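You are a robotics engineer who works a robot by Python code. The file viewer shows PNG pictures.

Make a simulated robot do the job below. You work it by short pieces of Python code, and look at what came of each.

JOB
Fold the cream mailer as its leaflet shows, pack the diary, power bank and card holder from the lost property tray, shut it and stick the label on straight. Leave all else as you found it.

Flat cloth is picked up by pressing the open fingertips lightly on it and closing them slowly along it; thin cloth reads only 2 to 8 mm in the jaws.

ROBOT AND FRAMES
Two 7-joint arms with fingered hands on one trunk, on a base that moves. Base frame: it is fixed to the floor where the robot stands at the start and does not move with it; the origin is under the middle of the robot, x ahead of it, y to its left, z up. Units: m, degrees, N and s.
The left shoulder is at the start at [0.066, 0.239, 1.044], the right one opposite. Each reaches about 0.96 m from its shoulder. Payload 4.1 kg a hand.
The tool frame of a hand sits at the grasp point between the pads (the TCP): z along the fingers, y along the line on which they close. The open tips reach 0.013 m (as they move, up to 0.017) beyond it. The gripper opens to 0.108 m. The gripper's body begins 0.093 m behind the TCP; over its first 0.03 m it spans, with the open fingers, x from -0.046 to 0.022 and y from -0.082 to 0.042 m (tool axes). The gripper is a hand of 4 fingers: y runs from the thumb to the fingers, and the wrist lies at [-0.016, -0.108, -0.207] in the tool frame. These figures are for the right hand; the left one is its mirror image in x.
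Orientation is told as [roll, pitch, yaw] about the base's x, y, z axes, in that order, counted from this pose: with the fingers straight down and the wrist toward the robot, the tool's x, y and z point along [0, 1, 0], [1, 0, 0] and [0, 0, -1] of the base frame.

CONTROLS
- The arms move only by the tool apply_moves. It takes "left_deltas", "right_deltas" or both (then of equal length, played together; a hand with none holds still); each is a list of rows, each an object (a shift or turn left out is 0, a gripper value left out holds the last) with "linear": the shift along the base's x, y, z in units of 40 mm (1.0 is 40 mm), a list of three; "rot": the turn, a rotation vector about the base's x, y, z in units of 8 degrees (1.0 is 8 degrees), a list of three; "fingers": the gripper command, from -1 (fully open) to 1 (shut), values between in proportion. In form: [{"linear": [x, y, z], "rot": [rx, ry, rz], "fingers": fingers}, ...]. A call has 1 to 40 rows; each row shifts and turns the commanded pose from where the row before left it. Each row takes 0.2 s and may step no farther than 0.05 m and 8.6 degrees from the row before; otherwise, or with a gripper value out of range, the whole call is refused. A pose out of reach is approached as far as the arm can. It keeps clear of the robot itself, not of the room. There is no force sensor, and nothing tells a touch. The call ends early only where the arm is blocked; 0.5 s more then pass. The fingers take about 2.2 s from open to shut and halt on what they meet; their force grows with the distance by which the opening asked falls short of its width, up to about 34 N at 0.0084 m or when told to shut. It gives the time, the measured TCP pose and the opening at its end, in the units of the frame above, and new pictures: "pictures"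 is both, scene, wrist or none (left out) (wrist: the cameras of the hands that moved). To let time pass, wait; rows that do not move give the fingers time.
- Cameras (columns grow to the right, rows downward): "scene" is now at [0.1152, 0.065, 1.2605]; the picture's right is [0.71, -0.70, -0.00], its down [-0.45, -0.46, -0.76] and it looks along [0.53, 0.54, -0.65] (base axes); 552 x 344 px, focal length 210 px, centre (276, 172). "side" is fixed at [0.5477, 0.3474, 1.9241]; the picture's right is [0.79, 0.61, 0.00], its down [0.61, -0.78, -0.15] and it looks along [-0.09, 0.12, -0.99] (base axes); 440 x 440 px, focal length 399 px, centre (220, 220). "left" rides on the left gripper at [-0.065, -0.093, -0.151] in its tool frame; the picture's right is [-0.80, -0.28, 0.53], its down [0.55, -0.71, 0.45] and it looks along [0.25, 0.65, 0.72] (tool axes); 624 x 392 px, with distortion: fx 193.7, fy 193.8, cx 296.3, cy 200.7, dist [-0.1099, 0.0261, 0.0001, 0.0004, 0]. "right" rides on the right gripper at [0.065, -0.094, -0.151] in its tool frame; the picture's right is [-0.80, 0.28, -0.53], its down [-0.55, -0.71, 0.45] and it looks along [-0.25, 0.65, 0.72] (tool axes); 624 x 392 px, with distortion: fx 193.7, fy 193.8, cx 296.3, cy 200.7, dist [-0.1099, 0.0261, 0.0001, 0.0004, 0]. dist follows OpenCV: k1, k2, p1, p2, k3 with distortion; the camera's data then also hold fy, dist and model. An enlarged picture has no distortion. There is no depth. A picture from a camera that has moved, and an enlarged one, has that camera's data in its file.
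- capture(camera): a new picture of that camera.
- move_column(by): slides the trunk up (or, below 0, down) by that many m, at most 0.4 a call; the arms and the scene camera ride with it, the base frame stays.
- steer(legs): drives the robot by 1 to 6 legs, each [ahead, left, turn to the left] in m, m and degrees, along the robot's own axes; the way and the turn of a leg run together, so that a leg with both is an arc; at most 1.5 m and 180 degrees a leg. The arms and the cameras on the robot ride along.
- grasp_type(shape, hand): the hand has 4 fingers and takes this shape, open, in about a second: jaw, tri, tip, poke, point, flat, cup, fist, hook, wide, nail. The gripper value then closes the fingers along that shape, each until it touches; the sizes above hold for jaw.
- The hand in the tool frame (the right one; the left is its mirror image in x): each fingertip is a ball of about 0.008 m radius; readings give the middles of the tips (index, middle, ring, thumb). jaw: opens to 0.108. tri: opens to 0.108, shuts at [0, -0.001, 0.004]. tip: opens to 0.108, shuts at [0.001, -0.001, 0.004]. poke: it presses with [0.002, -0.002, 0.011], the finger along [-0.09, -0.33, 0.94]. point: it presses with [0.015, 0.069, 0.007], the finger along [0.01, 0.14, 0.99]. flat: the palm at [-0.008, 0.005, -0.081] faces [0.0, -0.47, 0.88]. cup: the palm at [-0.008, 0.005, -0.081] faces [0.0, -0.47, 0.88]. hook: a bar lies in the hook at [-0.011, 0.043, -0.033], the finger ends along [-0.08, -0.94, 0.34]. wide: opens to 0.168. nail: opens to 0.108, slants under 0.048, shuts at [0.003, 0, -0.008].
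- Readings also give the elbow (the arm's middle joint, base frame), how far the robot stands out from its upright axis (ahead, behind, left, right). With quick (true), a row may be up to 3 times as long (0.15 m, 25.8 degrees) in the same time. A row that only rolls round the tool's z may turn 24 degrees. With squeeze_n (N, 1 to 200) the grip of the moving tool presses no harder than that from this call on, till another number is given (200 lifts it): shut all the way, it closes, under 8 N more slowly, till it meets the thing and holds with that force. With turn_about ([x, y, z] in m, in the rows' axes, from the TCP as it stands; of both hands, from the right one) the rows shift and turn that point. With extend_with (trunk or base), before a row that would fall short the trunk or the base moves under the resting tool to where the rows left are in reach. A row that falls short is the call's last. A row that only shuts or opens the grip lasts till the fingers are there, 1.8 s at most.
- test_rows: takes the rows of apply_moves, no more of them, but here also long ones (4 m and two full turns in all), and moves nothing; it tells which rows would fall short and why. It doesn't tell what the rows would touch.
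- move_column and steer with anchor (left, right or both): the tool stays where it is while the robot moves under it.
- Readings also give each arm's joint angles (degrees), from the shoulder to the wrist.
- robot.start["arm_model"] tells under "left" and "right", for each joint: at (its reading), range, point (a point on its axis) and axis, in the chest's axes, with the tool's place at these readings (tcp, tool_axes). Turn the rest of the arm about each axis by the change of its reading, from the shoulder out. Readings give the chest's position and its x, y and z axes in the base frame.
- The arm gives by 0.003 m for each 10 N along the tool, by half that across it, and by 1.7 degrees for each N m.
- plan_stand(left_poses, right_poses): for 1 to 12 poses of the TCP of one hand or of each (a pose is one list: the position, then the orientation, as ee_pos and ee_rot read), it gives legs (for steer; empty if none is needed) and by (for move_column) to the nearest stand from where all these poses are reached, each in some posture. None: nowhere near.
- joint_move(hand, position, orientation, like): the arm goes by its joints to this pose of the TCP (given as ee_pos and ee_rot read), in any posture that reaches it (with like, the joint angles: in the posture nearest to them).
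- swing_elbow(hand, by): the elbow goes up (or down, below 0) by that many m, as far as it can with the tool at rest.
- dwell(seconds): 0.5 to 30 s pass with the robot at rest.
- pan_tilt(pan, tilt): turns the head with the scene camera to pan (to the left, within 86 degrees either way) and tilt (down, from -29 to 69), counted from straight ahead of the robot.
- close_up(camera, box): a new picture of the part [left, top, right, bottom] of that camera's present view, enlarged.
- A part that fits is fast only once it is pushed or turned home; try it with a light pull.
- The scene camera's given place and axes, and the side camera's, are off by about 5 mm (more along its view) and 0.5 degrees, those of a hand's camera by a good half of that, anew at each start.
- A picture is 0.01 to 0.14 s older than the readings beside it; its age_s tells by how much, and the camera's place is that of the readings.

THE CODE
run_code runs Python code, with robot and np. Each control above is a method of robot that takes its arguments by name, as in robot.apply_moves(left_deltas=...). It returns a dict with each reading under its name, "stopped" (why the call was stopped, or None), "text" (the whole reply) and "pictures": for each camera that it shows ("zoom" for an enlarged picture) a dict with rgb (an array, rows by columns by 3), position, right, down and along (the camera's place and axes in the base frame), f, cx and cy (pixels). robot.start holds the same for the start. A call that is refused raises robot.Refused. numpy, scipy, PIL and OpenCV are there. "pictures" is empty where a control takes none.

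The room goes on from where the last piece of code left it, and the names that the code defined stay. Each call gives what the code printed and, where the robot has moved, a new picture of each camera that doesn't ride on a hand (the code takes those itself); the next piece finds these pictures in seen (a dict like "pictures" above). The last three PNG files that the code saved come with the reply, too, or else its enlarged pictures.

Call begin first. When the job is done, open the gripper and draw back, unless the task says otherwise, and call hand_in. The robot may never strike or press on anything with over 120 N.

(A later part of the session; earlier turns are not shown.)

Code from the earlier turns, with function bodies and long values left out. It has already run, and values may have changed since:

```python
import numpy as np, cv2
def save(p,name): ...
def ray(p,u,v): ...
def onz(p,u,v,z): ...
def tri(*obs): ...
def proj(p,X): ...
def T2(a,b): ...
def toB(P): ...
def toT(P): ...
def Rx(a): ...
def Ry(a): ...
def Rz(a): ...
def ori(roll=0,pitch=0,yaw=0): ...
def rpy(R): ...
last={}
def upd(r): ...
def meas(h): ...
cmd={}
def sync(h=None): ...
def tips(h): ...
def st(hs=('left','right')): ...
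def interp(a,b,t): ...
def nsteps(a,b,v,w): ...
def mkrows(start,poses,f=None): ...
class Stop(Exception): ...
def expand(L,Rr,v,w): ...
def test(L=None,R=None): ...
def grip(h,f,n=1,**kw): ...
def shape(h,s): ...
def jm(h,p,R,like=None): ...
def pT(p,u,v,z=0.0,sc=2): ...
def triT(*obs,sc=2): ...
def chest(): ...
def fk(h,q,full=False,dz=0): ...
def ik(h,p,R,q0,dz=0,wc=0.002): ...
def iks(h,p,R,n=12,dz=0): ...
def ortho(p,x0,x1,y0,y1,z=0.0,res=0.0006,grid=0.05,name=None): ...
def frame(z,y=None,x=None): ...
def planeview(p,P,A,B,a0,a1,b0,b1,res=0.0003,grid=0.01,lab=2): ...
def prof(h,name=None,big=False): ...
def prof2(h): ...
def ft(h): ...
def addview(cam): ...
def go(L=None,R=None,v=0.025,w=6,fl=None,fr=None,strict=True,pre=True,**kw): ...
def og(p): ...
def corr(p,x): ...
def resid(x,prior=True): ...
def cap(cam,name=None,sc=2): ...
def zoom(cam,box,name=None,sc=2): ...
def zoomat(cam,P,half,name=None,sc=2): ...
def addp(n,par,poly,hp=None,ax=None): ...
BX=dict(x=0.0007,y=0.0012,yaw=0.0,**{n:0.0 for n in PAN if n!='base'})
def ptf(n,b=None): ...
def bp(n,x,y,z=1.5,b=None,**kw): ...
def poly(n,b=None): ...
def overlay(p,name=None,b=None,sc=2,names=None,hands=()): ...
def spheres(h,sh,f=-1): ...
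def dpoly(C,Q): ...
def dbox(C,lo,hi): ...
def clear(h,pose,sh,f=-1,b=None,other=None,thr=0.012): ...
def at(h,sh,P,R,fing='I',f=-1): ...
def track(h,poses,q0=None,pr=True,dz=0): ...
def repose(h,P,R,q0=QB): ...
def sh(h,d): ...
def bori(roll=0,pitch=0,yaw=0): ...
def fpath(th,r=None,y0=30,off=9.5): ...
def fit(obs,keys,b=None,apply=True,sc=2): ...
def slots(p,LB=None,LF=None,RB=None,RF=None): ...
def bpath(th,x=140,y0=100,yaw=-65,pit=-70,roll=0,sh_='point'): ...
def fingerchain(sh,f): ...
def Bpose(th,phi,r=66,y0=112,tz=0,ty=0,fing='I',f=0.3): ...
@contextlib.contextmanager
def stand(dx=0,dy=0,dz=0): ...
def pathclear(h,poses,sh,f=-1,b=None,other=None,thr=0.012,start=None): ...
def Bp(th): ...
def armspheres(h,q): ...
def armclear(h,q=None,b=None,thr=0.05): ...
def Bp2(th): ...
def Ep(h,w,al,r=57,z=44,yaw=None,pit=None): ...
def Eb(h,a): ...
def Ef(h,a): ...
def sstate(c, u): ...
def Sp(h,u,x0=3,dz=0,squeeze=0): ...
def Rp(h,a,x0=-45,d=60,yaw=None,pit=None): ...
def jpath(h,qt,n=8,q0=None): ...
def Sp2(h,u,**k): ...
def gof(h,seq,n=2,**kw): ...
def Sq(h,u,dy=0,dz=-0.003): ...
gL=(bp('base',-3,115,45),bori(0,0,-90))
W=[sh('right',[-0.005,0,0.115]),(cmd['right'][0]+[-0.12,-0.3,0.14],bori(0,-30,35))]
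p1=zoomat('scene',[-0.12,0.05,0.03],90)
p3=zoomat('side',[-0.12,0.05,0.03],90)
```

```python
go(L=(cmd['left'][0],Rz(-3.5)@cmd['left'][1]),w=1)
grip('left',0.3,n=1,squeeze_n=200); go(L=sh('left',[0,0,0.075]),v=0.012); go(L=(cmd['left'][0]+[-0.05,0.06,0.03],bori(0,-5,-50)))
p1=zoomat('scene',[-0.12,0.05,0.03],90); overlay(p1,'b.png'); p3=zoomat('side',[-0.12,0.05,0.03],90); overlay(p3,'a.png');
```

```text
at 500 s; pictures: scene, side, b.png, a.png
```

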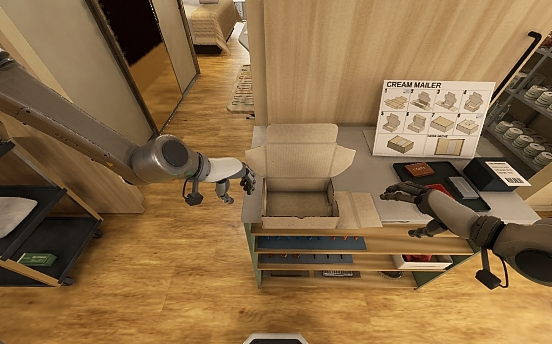

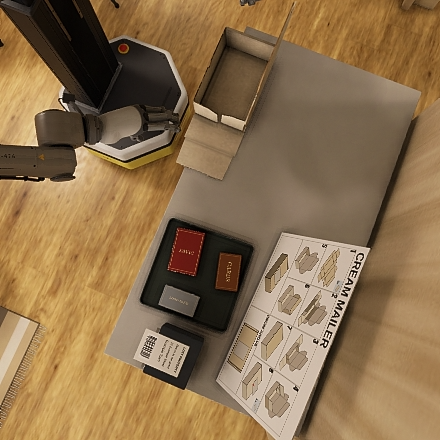

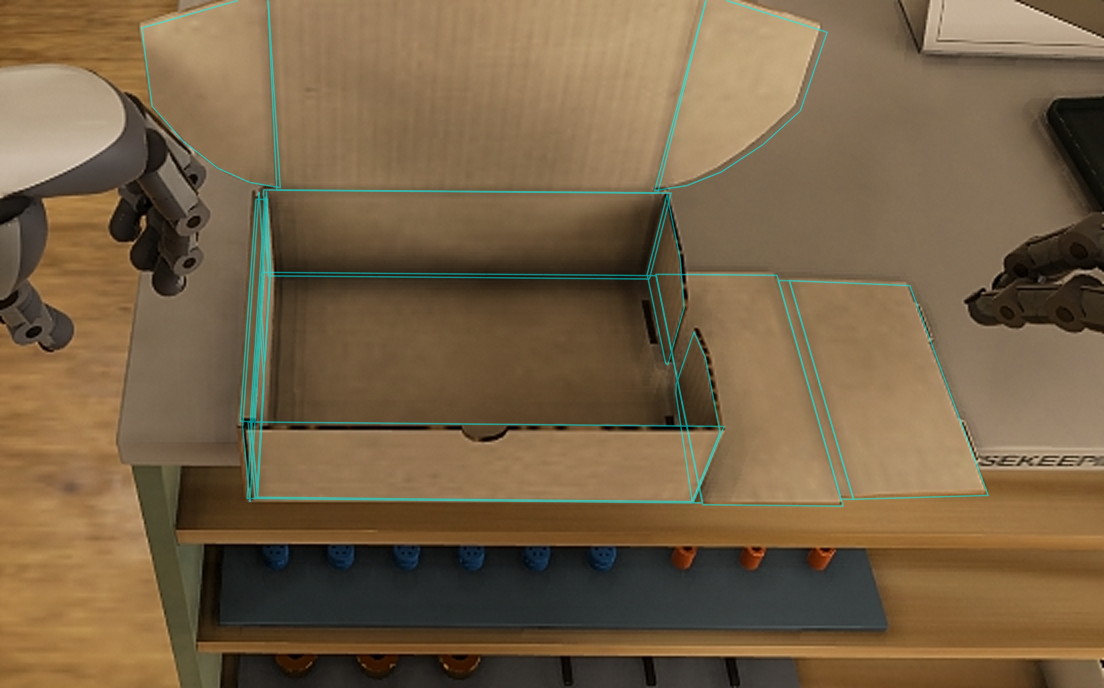

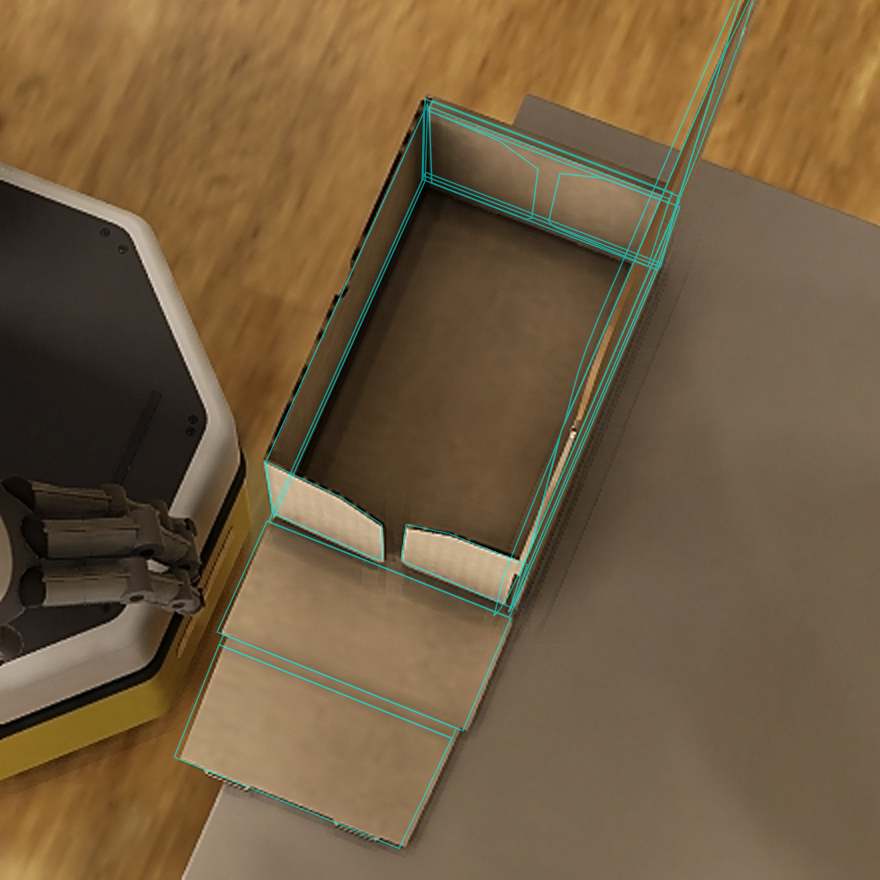

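```python
fit([(p3,181,759,'iR',-69,-268.3,3),(p3,406,846,'iR',69,-268.3,3),(p3,466,729,'sR',76,-191,3),(p1,985,493,'iR',-69,-268.3,3),(p1,908,282,'iR',69,-268.3,3),(p1,250,499,'base',-76,118.5,0)],['x','y','yaw'])
r=upd(robot.steer(legs=[[-0.05,-0.07,0]])); print(r['stopped'],last['robot x, y, heading'])
r=upd(robot.swing_elbow(hand='right',by=-0.25)); r=upd(robot.swing_elbow(hand='left',by=-0.15)); sync(); st(); print(toT(last['left_elbow']),toT(last['right_elbow']))
holdL=(bp('base',-52,36,8.5),bori(0,-2,-12))
print(clear('left',holdL,'jaw',-1,thr=0.02))
def Rp2(h,a): return Rp(h,a,x0=np.interp(a,[5,40],[-58,-45]))
r0=Rp2('right',-20); Wr=[(r0[0]+[-0.09,-0.03,0.1],bori(0,-60,30)),(r0[0]+[-0.08,-0.02,0.0],r0[1]),r0]
print(pathclear('right',Wr,'point',thr=0.03),[clear('right',Rp2('right',a),'point',b=dict(BX,sR=a)).get('table') for a in (0,10,20,30,45)])
track('right',Wr+[Rp2('right',40),Rp2('right',90)]);
```

```text
{'x': -0.1223, 'y': 0.0985, 'yaw': 0.2292} res [-2.4 -0.9 -2.1  2.6  1.   1.7  0.5 -2.9 -1.3 -0.6 -3.4  1.3]
None [-0.3185, 0.6487, 15.5]
left pos [-229.9676  204.8816  151.2   ] rpy [  0.1  -4.8 -50. ] err [0. 0. 0.] [0. 0. 0.] w 0.0374 jaw J [78.6, 69.7, -100.9, 141.1, 27.6, -39.8, 67.0]
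right pos [-283.94   -210.5004  149.4   ] rpy [ -0.5 -30.   35.2] err [0. 0. 0.] [0. 0. 0.] w 0.0964 jaw J [77.9, 106.7, -124.7, 128.1, -97.0, -24.3, 171.9]
[-0.3775  0.6281  0.4544] [-0.5981 -0.5042  0.5136]
{'base': ('I3', -4), 'F': ('T1', 7), 'table': ('I3', -1)}
{'sR': ('I2', 16, 2), 'pR': ('I2', 19, 2), 'iR': ('I2', 22, 2), 'table': ('I3', 11, 2)} [('I3', 11), ('I3', 9), ('I3', 10), None, None]
[-0.272 -0.121  0.005] [  0. -60.  30.] [  21.   67.  -86.  103. -103.  -63.  155.] minmargin 17 err 0.0 elb [-0.53 -0.48  0.25]
[-0.262 -0.111 -0.095] [  0. -82.  25.] [  16.   42.  -83.   62. -114.  -92.  169.] minmargin 3 err 0.0 elb [-0.53 -0.37  0.11]
[-0.182 -0.091 -0.095] [  0. -82.  25.] [ 30.  36. -99.  52. -98. -96. 172.] minmargin 0 err 0.001 elb [-0.45 -0.32  0.12]
[-0.184 -0.103 -0.027] [  0. -62.  35.] [  35.   59.  -94.   86. -103.  -65.  168.] minmargin 4 err 0.0 elb [-0.45 -0.43  0.24]
[-0.181 -0.085  0.022] [  0. -35.  60.] [  85.   57. -145.  100.  -90.  -53.  172.] minmargin 0 err 0.226 elb [-0.32 -0.37  0.44]
at 504 s; pictures: scene, side
```

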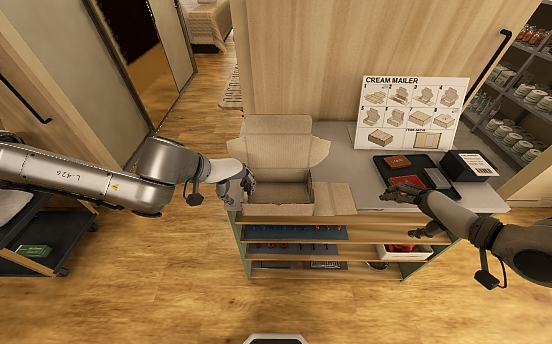

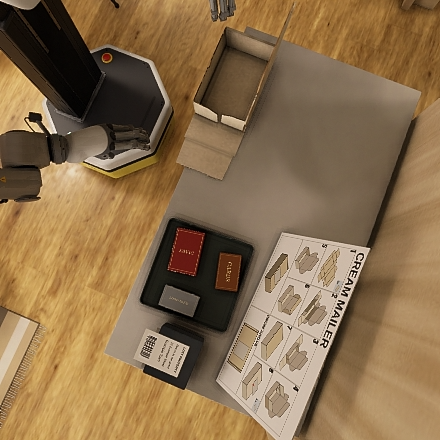

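```python
shape('right','point')
Wj=jpath('right',[-15,66,-40,118,-20,-25,60])
for P in Wj: print(P[0].round(2),rpy(P[1]).round())
print(pathclear('right',Wj,'point',thr=0.08))
test(R=Wj);
```

```text
[-0.27 -0.2   0.13] [ -5. -28.  39.]
[-0.26 -0.19  0.1 ] [ -8. -27.  42.]
[-0.25 -0.18  0.08] [-10. -25.  43.]
[-0.25 -0.17  0.05] [-11. -24.  42.]
[-0.25 -0.17  0.02] [-11. -22.  40.]
[-0.25 -0.19 -0.01] [-11. -20.  37.]
[-0.27 -0.21 -0.04] [-10. -16.  33.]
[-0.3  -0.25 -0.08] [-10. -12.  28.]
{'iR': ('I3', 9, 5), 'sR': ('I3', 33, 5), 'pR': ('I3', 29, 5), 'table': ('I3', 41, 5)}
every row is in reach
right fingertips at the last pose, as now bent (base frame): [[0.212, 0.473, 0.781], [0.158, 0.402, 0.823], [0.166, 0.39, 0.834], [0.183, 0.448, 0.802]]
at 506 s; pictures: scene, side
```

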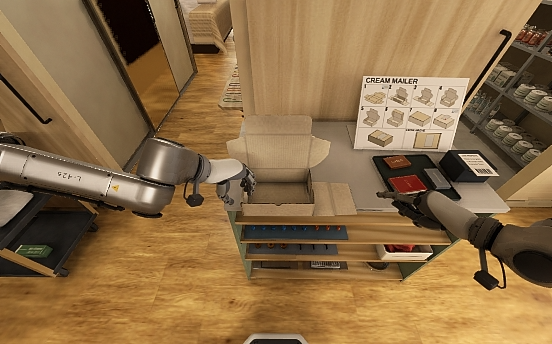

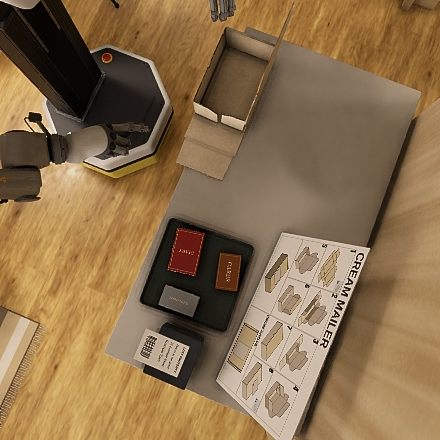

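```python
Wj=[(P[0]+np.array([-0.035,-0.05,0])*min(1,(i+1)/3),P[1]) for i,P in enumerate(Wj)]
print(pathclear('right',Wj,'point',thr=0.08))
go(R=Wj); st(['right'])
r=upd(robot.swing_elbow(hand='right',by=-0.22)); print(toT(last['right_elbow'])); st(['right'])
q,e,m=ik('right',np.array([-0.34,-0.2,-0.11]),bori(0,-72,25),np.array([-25,25,-10,85,-10,55,20.]),wc=0.0002); print(q)
Wj=jpath('right',q)
for P in Wj: print(P[0].round(2),rpy(P[1]).round())
print(pathclear('right',Wj,'point',thr=0.08))
```

```text
{'iR': ('I3', 47, 5), 'table': ('I3', 76, 5)}
right pos [-335.2245 -303.4498  -80.5   ] rpy [ -9.9 -11.7  27.8] err [-1.   1.5 -1.4] [-0.1  0.2  0.1] w 0.0 point J [47.3, 86.5, -123.5, 111.2, -69.7, -41.7, 139.2]
[-0.7365 -0.4891  0.2674]
right pos [-335.2168 -303.0376  -80.8   ] rpy [ -9.8 -11.7  27.9] err [-1.   1.9 -1.7] [-0.   0.2  0.2] w 0.0 point J [-26.2, 69.9, -30.4, 115.5, -29.4, -14.7, 69.4]
[-26.1518  23.8307 -18.4266  80.6569   0.067   61.4377  14.4899]
[-0.34 -0.28 -0.1 ] [ -5. -15.  31.]
[-0.34 -0.26 -0.11] [ -2. -20.  33.]
[-0.34 -0.24 -0.12] [  1. -27.  35.]
[-0.33 -0.23 -0.13] [  3. -35.  35.]
[-0.33 -0.21 -0.12] [  4. -44.  34.]
[-0.33 -0.2  -0.12] [  3. -53.  32.]
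[-0.33 -0.2  -0.12] [  2. -63.  29.]
[-0.34 -0.2  -0.11] [  0. -72.  25.]
{}
at 512 s; pictures: scene, side
```

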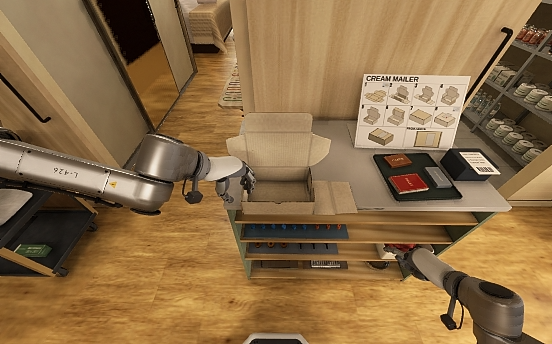

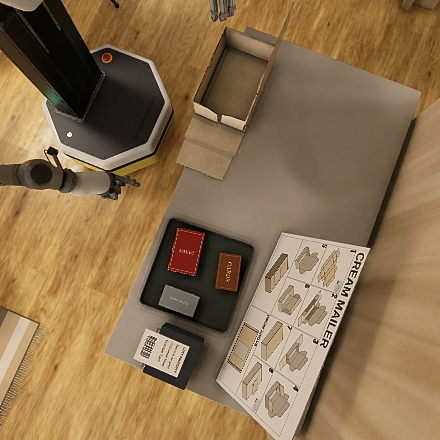

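```python
r=upd(robot.swing_elbow(hand='right',by=-0.12)); st(['right']); Wj=jpath('right',q); print(pathclear('right',Wj,'point',thr=0.08))
go(R=Wj); st(['right'])
grip('left',-1)
W=[(holdL[0]+[-0.005,0.02,0.125],bori(0,-2,-25)),(holdL[0]+[-0.005,0,0.11],holdL[1]),(holdL[0]+[0,0,0.015],holdL[1])]
print(pathclear('left',W,'jaw',-1)); go(L=W,v=0.02); go(L=holdL,v=0.005); st()
test(R=Wr[1:]+[Rp2('right',a) for a in range(0,91,15)])
overlay(zoomat('scene',[-0.12,0.05,0.03],90),'b.png');
```

```text
right pos [-333.9019 -302.7709  -80.8   ] rpy [-10.  -11.8  27.9] err [ 0.4  2.2 -1.7] [-0.2  0.   0.2] w 0.0 point J [-32.2, 41.4, -5.2, 127.1, 32.6, -35.8, -11.6]
{'table': ('I3', 69, 2)}
right pos [-338.8554 -199.8261 -111.2   ] rpy [ -0.7 -72.1  25.7] err [ 0.4  1.7 -2. ] [-0.1 -0.2 -0.2] w 0.0 point J [-20.9, 40.0, -40.6, 86.6, 28.8, 64.1, -6.7]
{'base': ('I3', 11, 2), 'F': ('T1', 11, 2)}
left pos [-172.6083  133.7845   11.6   ] rpy [  0.2  -2.8 -11.9] err [ 1.8 -0.5  3.1] [ 0.  -0.8 -0.1] w 0.1048 jaw J [68.3, 40.4, -101.2, 121.7, 16.8, -73.5, 105.0]
right pos [-339.1756 -201.3969 -111.    ] rpy [ -0.7 -72.2  25.7] err [ 0.1  0.1 -1.8] [-0.1 -0.3 -0.2] w 0.0 point J [-20.7, 40.5, -41.3, 87.0, 29.6, 64.3, -7.3]
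every row is in reach
right fingertips at the last pose, as now bent (base frame): [[0.242, 0.669, 0.91], [0.242, 0.568, 0.916], [0.256, 0.559, 0.92], [0.234, 0.625, 0.914]]
at 525 s; pictures: scene, side, b.png
```

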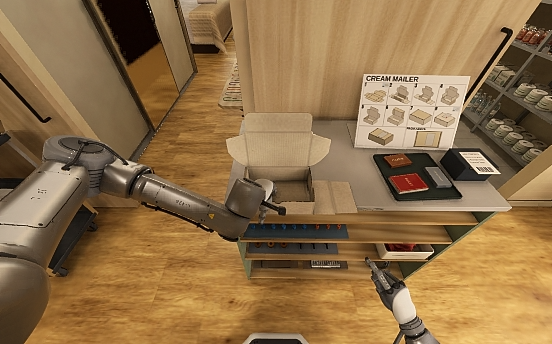

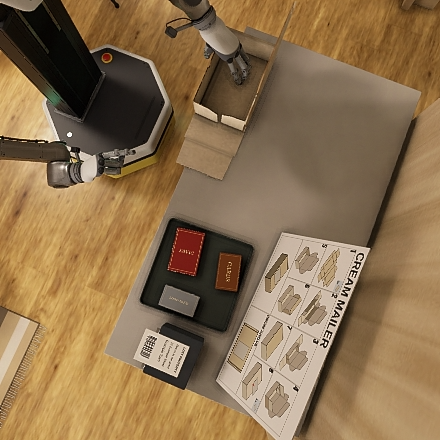

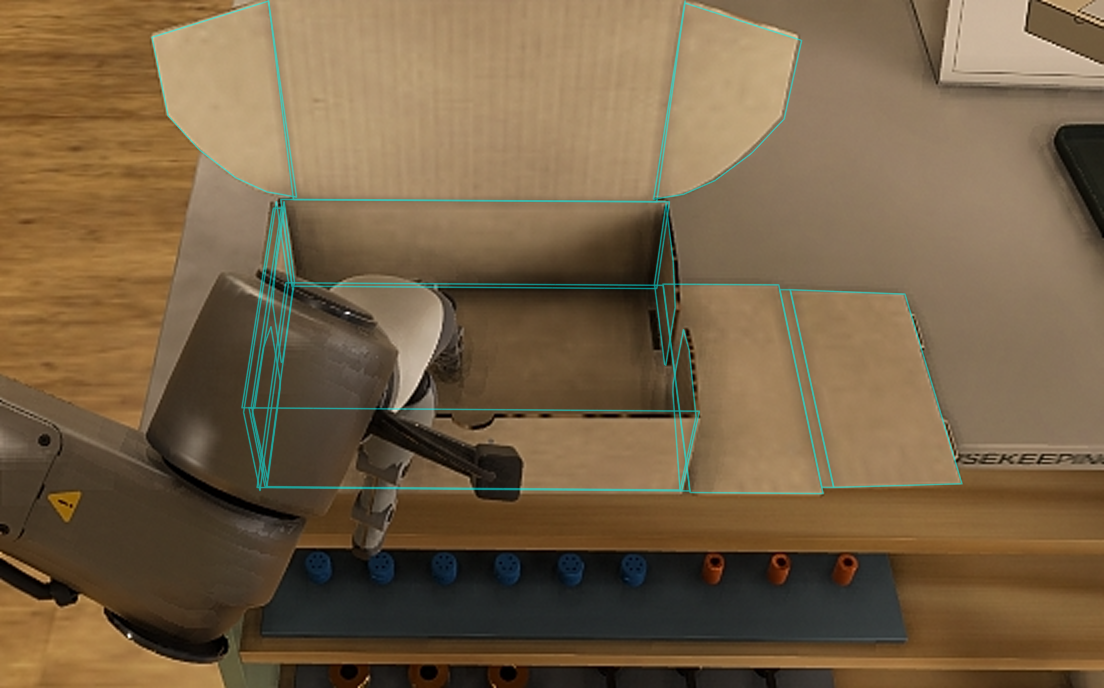

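```python
go(L=sh('left',[0,0,-0.002]),v=0.004)
print(pathclear('right',Wr[1:],'point',thr=0.03))
go(R=Wr[1],v=0.025); go(R=Wr[2],v=0.012)
go(R=[Rp2('right',a) for a in range(-10,51,10)],v=0.007,w=4); st()
overlay(zoomat('scene',[-0.12,-0.02,0.04],80),'a.png',b=dict(BX,sR=50))
go(R=[Rp2('right',a) for a in (60,70,80,86,90)],v=0.007,w=4); st()
overlay(zoomat('scene',[-0.12,-0.02,0.04],80),'b.png',b=dict(BX,sR=90)); overlay(zoomat('left',[-0.12,-0.02,0.06],170),'c.png',b=dict(BX,sR=90));
```

```text
{'sR': ('I2', 16, 1), 'pR': ('I2', 19, 1), 'iR': ('I2', 22, 1), 'table': ('I3', 11, 1)}
left pos [-172.4152  133.7324   10.5   ] rpy [  0.1  -3.4 -11.8] err [ 2.  -0.6  4. ] [-0.2 -1.4 -0. ] w 0.1056 jaw J [67.8, 40.2, -101.4, 121.6, 15.5, -73.8, 105.3]
right pos [-185.8291 -101.3915  -18.    ] rpy [ -0.1 -56.7  40.3] err [-0.3  0.3 -2.6] [ 0.  -0.1 -0. ] w 0.1036 point J [-4.5, 46.2, -38.4, 108.1, 32.7, 19.2, -0.5]
left pos [-171.8144  132.1202   11.9   ] rpy [  0.4  -3.6 -11.7] err [ 2.6 -2.2  5.4] [ 0.1 -1.6  0.1] w 0.1054 jaw J [67.8, 40.2, -101.4, 121.7, 15.3, -74.0, 105.4]
right pos [-182.0993  -86.0328   20.9   ] rpy [  0.1 -35.1  60.2] err [-0.7 -0.6 -1.6] [0.1 0.  0. ] w 0.1036 point J [25.9, 69.6, -66.6, 115.5, 34.4, 8.6, 18.1]
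at 534 s; pictures: scene, side, a.png, b.png, c.png
```

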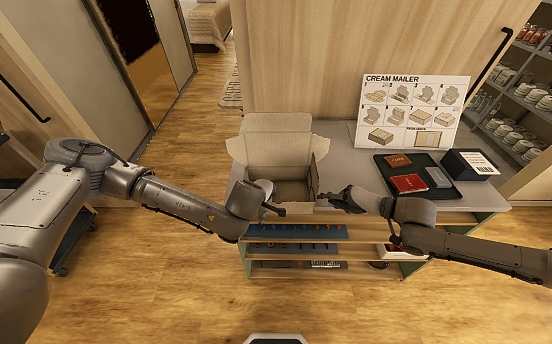

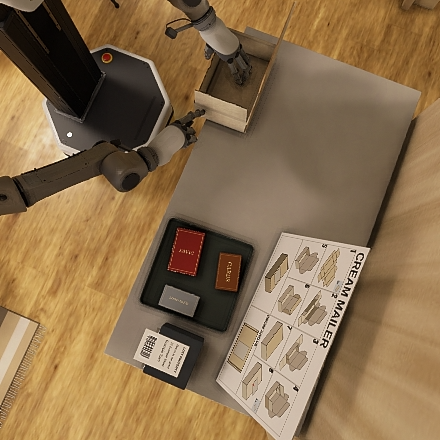

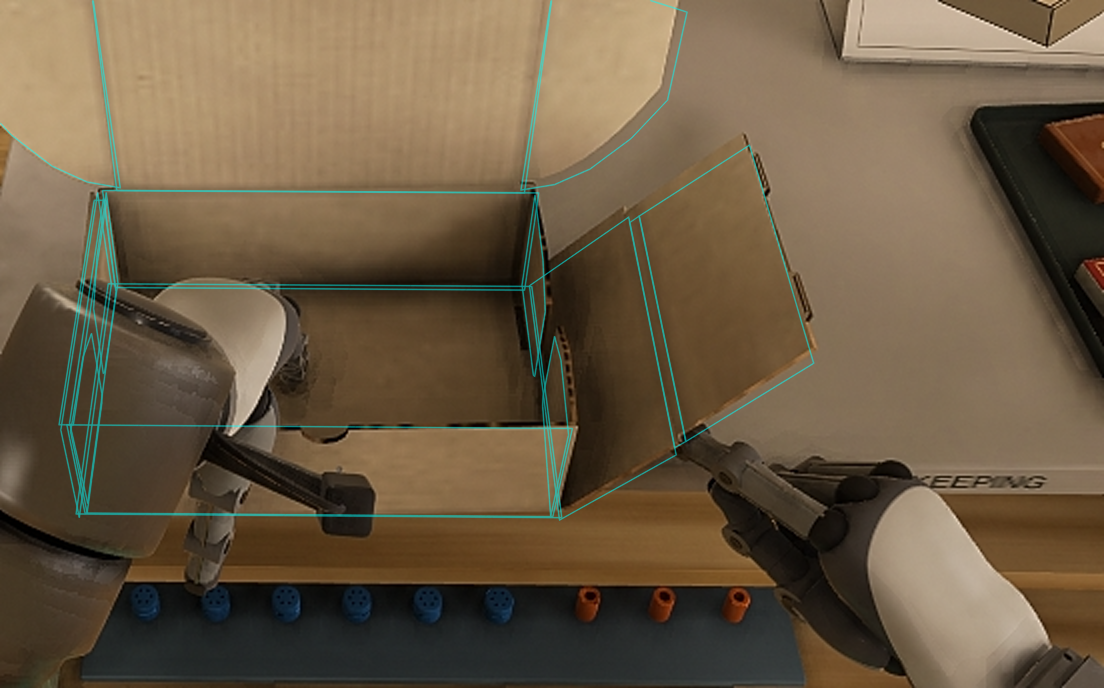

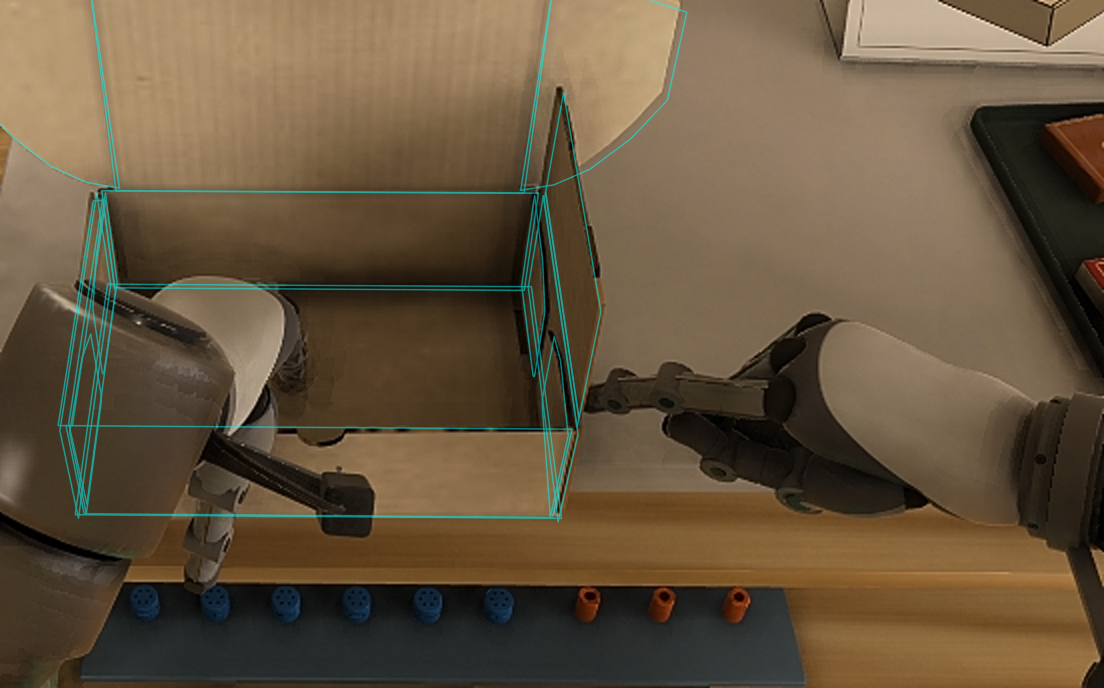

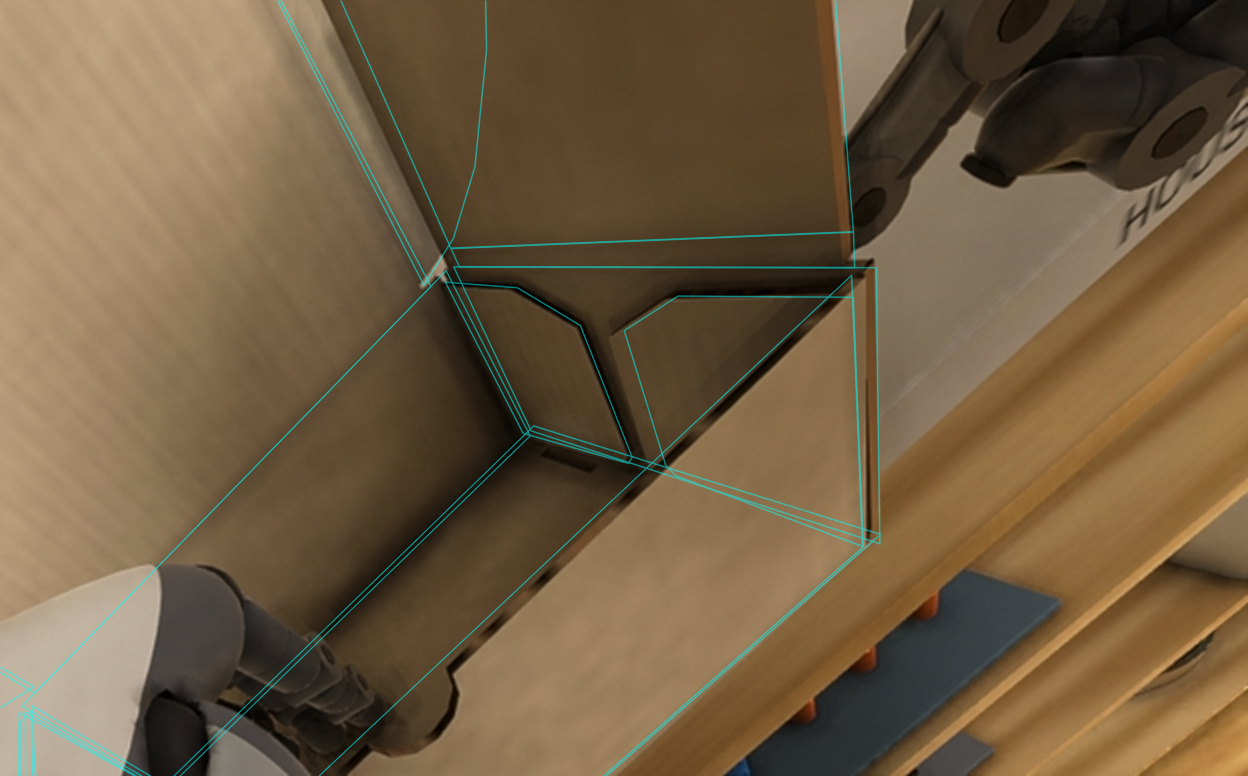

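```python
go(R=[Rp2('right',a) for a in (80,70,60,50,42)],v=0.009,w=5)
go(R=sh('right',[-0.11,-0.09,0.06]),v=0.02)
BX.update(sR=52,y=0.099,eFR=90,eBR=90)
shape('right','jaw'); grip('right',-0.15)
P0=Sp2('right',48)[0]; W=[(P0[0]+[-0.04,-0.05,0.005],P0[1]),P0]
print(pathclear('right',W,'jaw',-0.15,thr=0.04))
for u in (66,80,100,135,174,210,240,270): P,f,b=Sp2('right',u); print(u,clear('right',P,'jaw',f,b=b,other=('left',holdL,'jaw',-1)))
overlay(zoomat('scene',[-0.12,-0.02,0.04],80),'a.png')
test(R=W+[Sp2('right',u)[0] for u in (66,100,125,175,210,270)]);
```

```text
{'table': ('T3', 12, 1), 'iR': ('M2', 17, 1), 'tray': ('wrist', 37, 1)}
66 {'iR': ('M2', -5)}
80 {'iR': ('I3', -3)}
100 {'iR': ('I3', -1)}
135 {'iR': ('I3', 0)}
174 {'eFR': ('T3', 8), 'eBR': ('T3', 11), 'sR': ('T3', 4), 'pR': ('T3', 10), 'iR': ('I3', -1)}
210 {'eFR': ('T3', 4), 'eBR': ('T3', 8), 'sR': ('T3', 0), 'pR': ('T2', 10), 'iR': ('I3', -1)}
240 {'eFR': ('T3', 4), 'eBR': ('T3', 9), 'sR': ('T3', 0), 'pR': ('T2', 11), 'iR': ('I3', -1)}
270 {'eFR': ('I3', 2), 'eBR': ('M3', 3), 'sR': ('T3', 0), 'pR': ('T2', 8), 'iR': ('I3', 0)}
every row is in reach
right fingertips at the last pose, as now bent (base frame): [[0.257, 0.727, 0.869], [0.275, 0.732, 0.869], [0.292, 0.738, 0.873], [0.29, 0.656, 0.882]]
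at 542 s; pictures: scene, side, a.png
```

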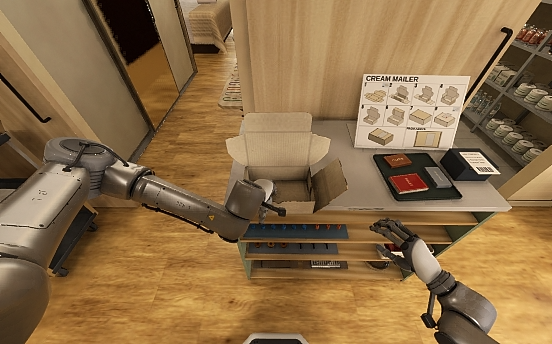

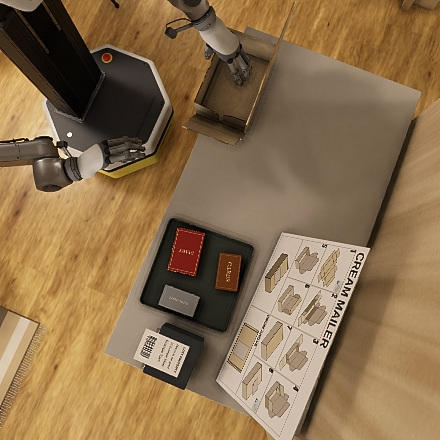

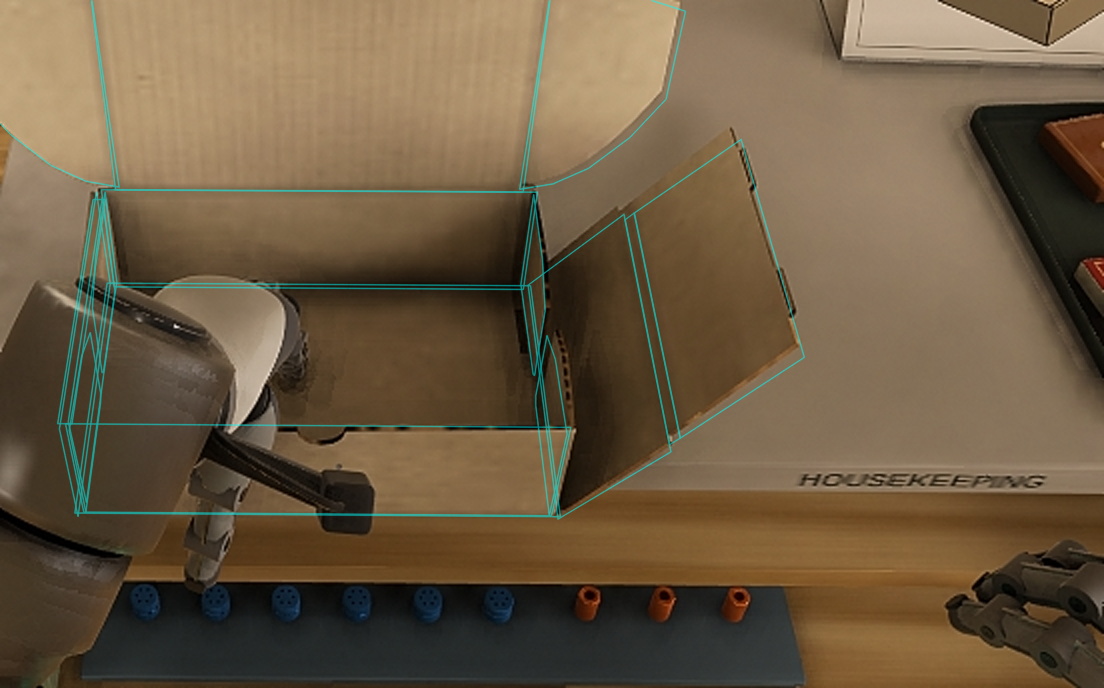

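```python
def Sp3(h,u):
    P,f,b=Sp(h,u)
    if u<125:
        sg=1 if h=='left' else -1
        tip=P[0]+P[1]@(np.array(fingerchain('jaw',f)['M'][3])*[-sg,1,1]/1000)
        P=at(h,'jaw',tip,bori(0,np.interp(u,[40,125],[-44,-42]),-sg*np.interp(u,[40,110],[58,90])),'M',f)
    return P
P0=Sp3('right',50); W=[(P0[0]+[-0.05,-0.04,0.01],P0[1]),P0]
print(pathclear('right',W,'jaw',-0.15,thr=0.05))
qs=track('right',W+[Sp3('right',u) for u in(80,110)],pr=False); print([armclear('right',q,thr=0.08) for q in qs])
go(R=W,v=0.02); print(armclear('right',thr=0.08))
go(R=[Sp3('right',u) for u in (58,66,80,90,100,110,125,135)],v=0.008,w=4); st()
overlay(zoomat('scene',[-0.12,0.0,0.06],80),'a.png',b=Sp('right',135)[2])
go(R=[Sp3('right',u) for u in (145,155,165,174)],v=0.006,w=3); st(); print(tips('right')*1000)
overlay(zoomat('scene',[-0.12,0.0,0.06],70),'b.png',b=Sp('right',174)[2]); overlay(zoomat('left',[-0.12,0.0,0.06],150),'c.png',b=Sp('right',174)[2]);
```

```text
{'iR': ('M2', 10, 1), 'table': ('T3', 22, 1), 'pR': ('I3', 42, 1), 'sR': ('I3', 48, 1)}
[{}, {}, {'table': (7, 78), 'tray': (7, 58)}, {'tray': (7, 57)}]
{}
left pos [-171.0267  132.7363   10.6   ] rpy [  0.3  -3.5 -11.8] err [ 3.4 -1.6  4.1] [-0.  -1.5 -0. ] w 0.1052 jaw J [67.9, 40.3, -101.3, 121.9, 15.5, -74.1, 105.4]
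right pos [-129.0428  -19.1448  100.7   ] rpy [  0.  -39.2  90.1] err [-0.2  0.8 -1.6] [ 0.2  0.  -0.1] w 0.0625 jaw J [55.7, 60.5, -85.4, 87.9, -0.3, 46.9, 59.0]
left pos [-171.0451  133.052    11.1   ] rpy [  0.2  -3.6 -11.7] err [ 3.4 -1.2  4.6] [-0.1 -1.6  0.1] w 0.1055 jaw J [67.9, 40.3, -101.3, 122.0, 15.4, -74.2, 105.4]
right pos [-128.7827    1.3967   78.1   ] rpy [  0.  -27.5  90.1] err [ 0.1  1.  -1.5] [ 0.2  0.  -0.1] w 0.0628 jaw J [63.3, 59.0, -93.1, 89.9, -7.7, 37.6, 67.3]
[[-136.7459   37.5997   92.5565]
 [-118.347    38.2357   91.1798]
 [-100.8444   36.7874   96.836 ]
 [-125.1252  -31.5317   57.1221]]
at 551 s; pictures: scene, side, a.png, b.png, c.png
```

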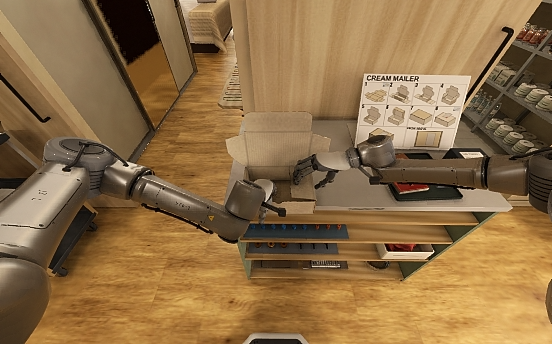

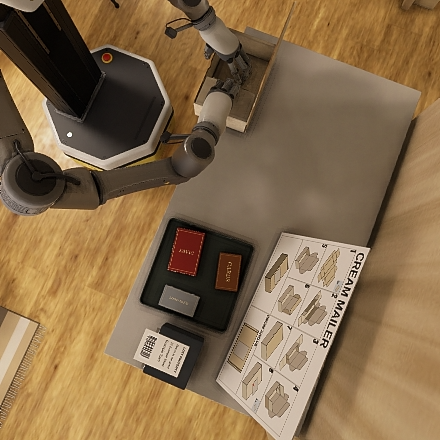

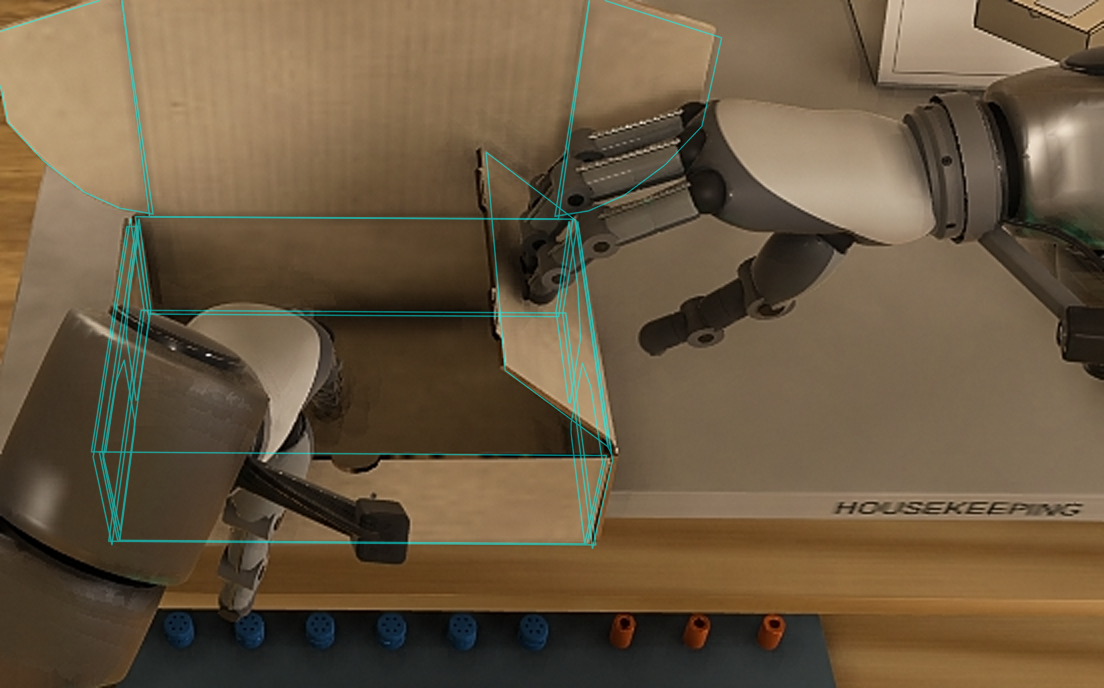

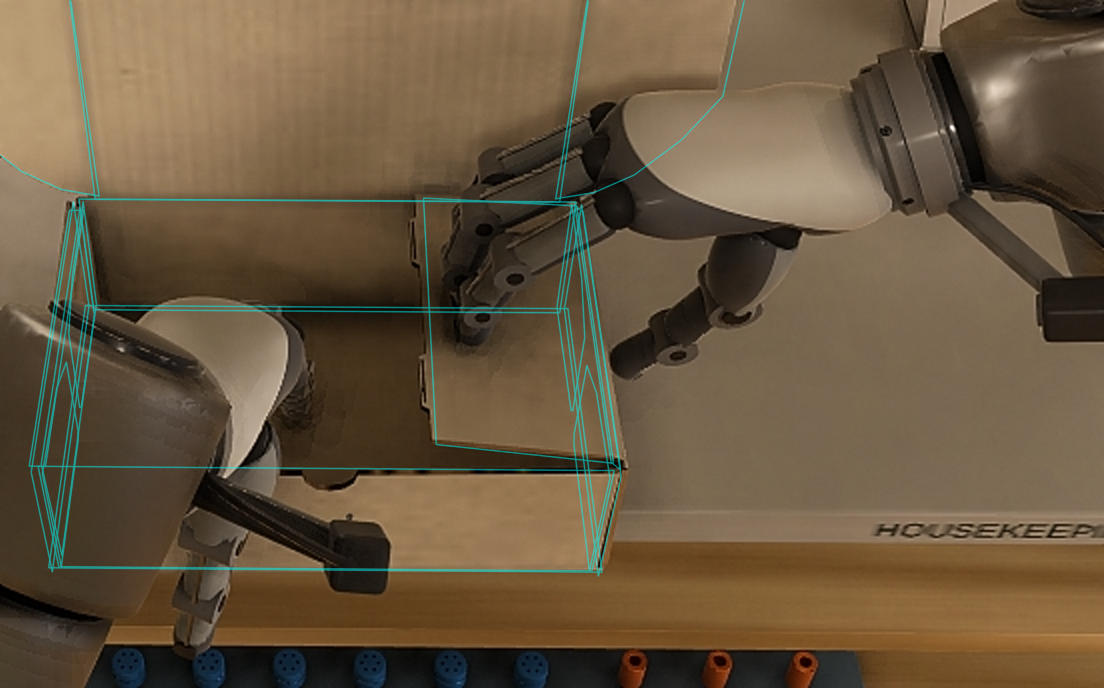

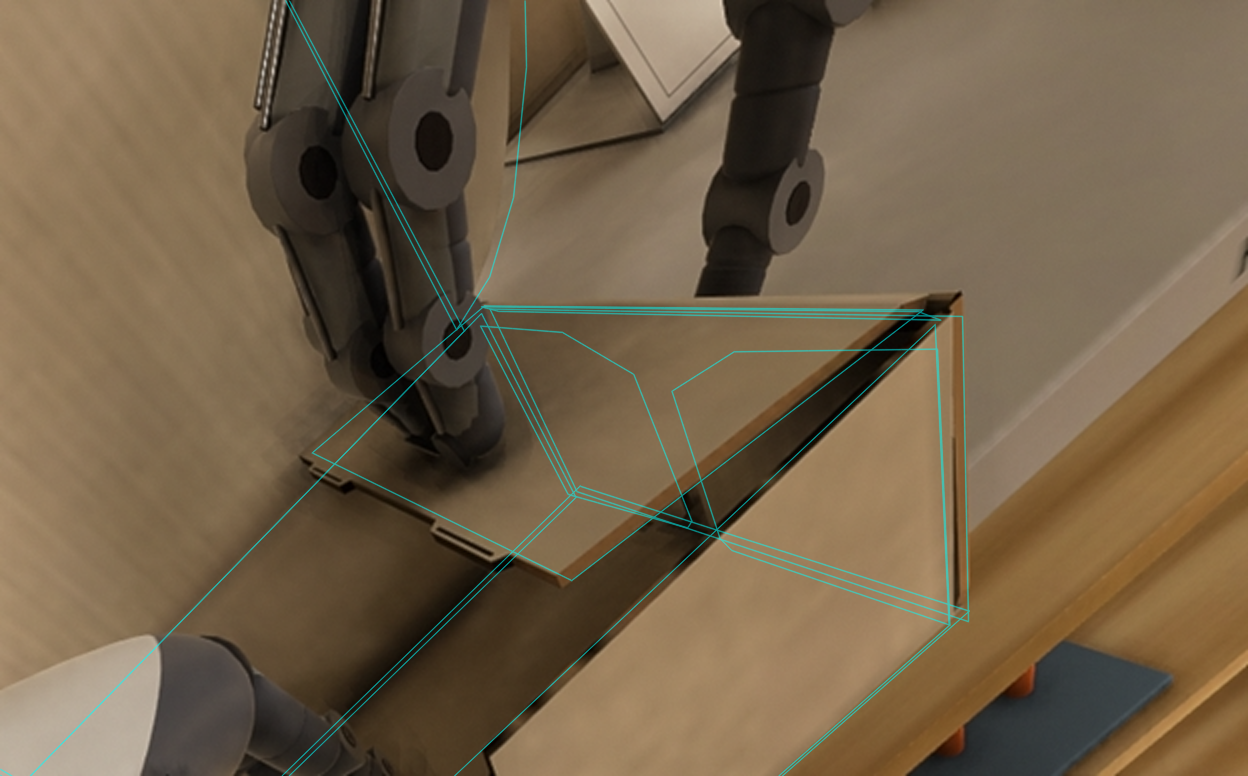

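```python
gof('right',[Sq('right',u,0.0,0.0) for u in (190,205,215,225,233,240)],n=3); st(); print(tips('right')*1000)
overlay(zoomat('left',[-0.12,0.0,0.05],110),'a.png',b=Sp('right',240)[2],names=['base'])
gof('right',[Sq('right',u,0,0.001) for u in (248,255,262,270)],n=3); st(); print(tips('right')*1000)
grip('right',1,n=5); st(['right']); print(tips('right')*1000)
grip('right',1,n=3); print(last['right_width'])
overlay(zoomat('scene',[-0.12,0.0,0.04],45),'b.png',b=Sp('right',270)[2],names=['base']); overlay(zoomat('left',[-0.12,0.0,0.04],100),'c.png',b=Sp('right',270)[2],names=['base']);
```

```text
left pos [-173.0803  133.1868   12.4   ] rpy [  0.3  -3.6 -11.6] err [ 1.3 -1.1  5.9] [-0.  -1.6  0.2] w 0.1055 jaw J [67.9, 40.3, -101.3, 122.0, 15.5, -74.3, 105.5]
right pos [-128.1282   -3.8551   39.6   ] rpy [-0.1  0.9 90. ] err [ 0.7  0.2 -0.5] [-0.2 -0.1 -0.2] w 0.0307 jaw J [87.0, 51.2, -119.9, 90.1, -22.8, 26.6, 91.5]
[[-136.1219   16.8855   35.6598]
 [-119.3209   17.6765   35.0766]
 [-100.4286   16.0463   39.5357]
 [-126.7237  -25.9932   37.3499]]
left pos [-174.1791  134.1047   11.4   ] rpy [  0.   -3.4 -11.9] err [ 0.2 -0.2  4.9] [-0.3 -1.4 -0.1] w 0.1055 jaw J [67.9, 40.2, -101.3, 121.8, 15.5, -74.0, 105.3]
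right pos [-128.4729   -9.3552   37.4   ] rpy [-0.5  8.2 90.1] err [0.3 6.  5.3] [ 0.7 -0.5 -0.1] w 0.0209 jaw J [93.0, 47.3, -127.1, 89.7, -25.3, 25.5, 97.6]
[[-135.3717    6.1032   31.8769]
 [-118.5761    7.7513   31.8928]
 [-100.4118    6.3404   36.6054]
 [-128.3231  -26.4101   37.5349]]
right pos [-129.2621  -12.6639   33.9   ] rpy [ 0.   8.8 90.4] err [-0.4  2.7  1.8] [0.1 0.  0.2] w 0.0158 jaw J [93.3, 47.0, -127.7, 89.4, -25.5, 26.0, 97.9]
[[-133.8263   -3.4769   30.0443]
 [-120.14     -1.4648   30.6583]
 [-101.1393   -1.505    32.8101]
 [-130.2979  -21.8619   35.3228]]
0.0143
at 561 s; pictures: scene, side, a.png, b.png, c.png
```

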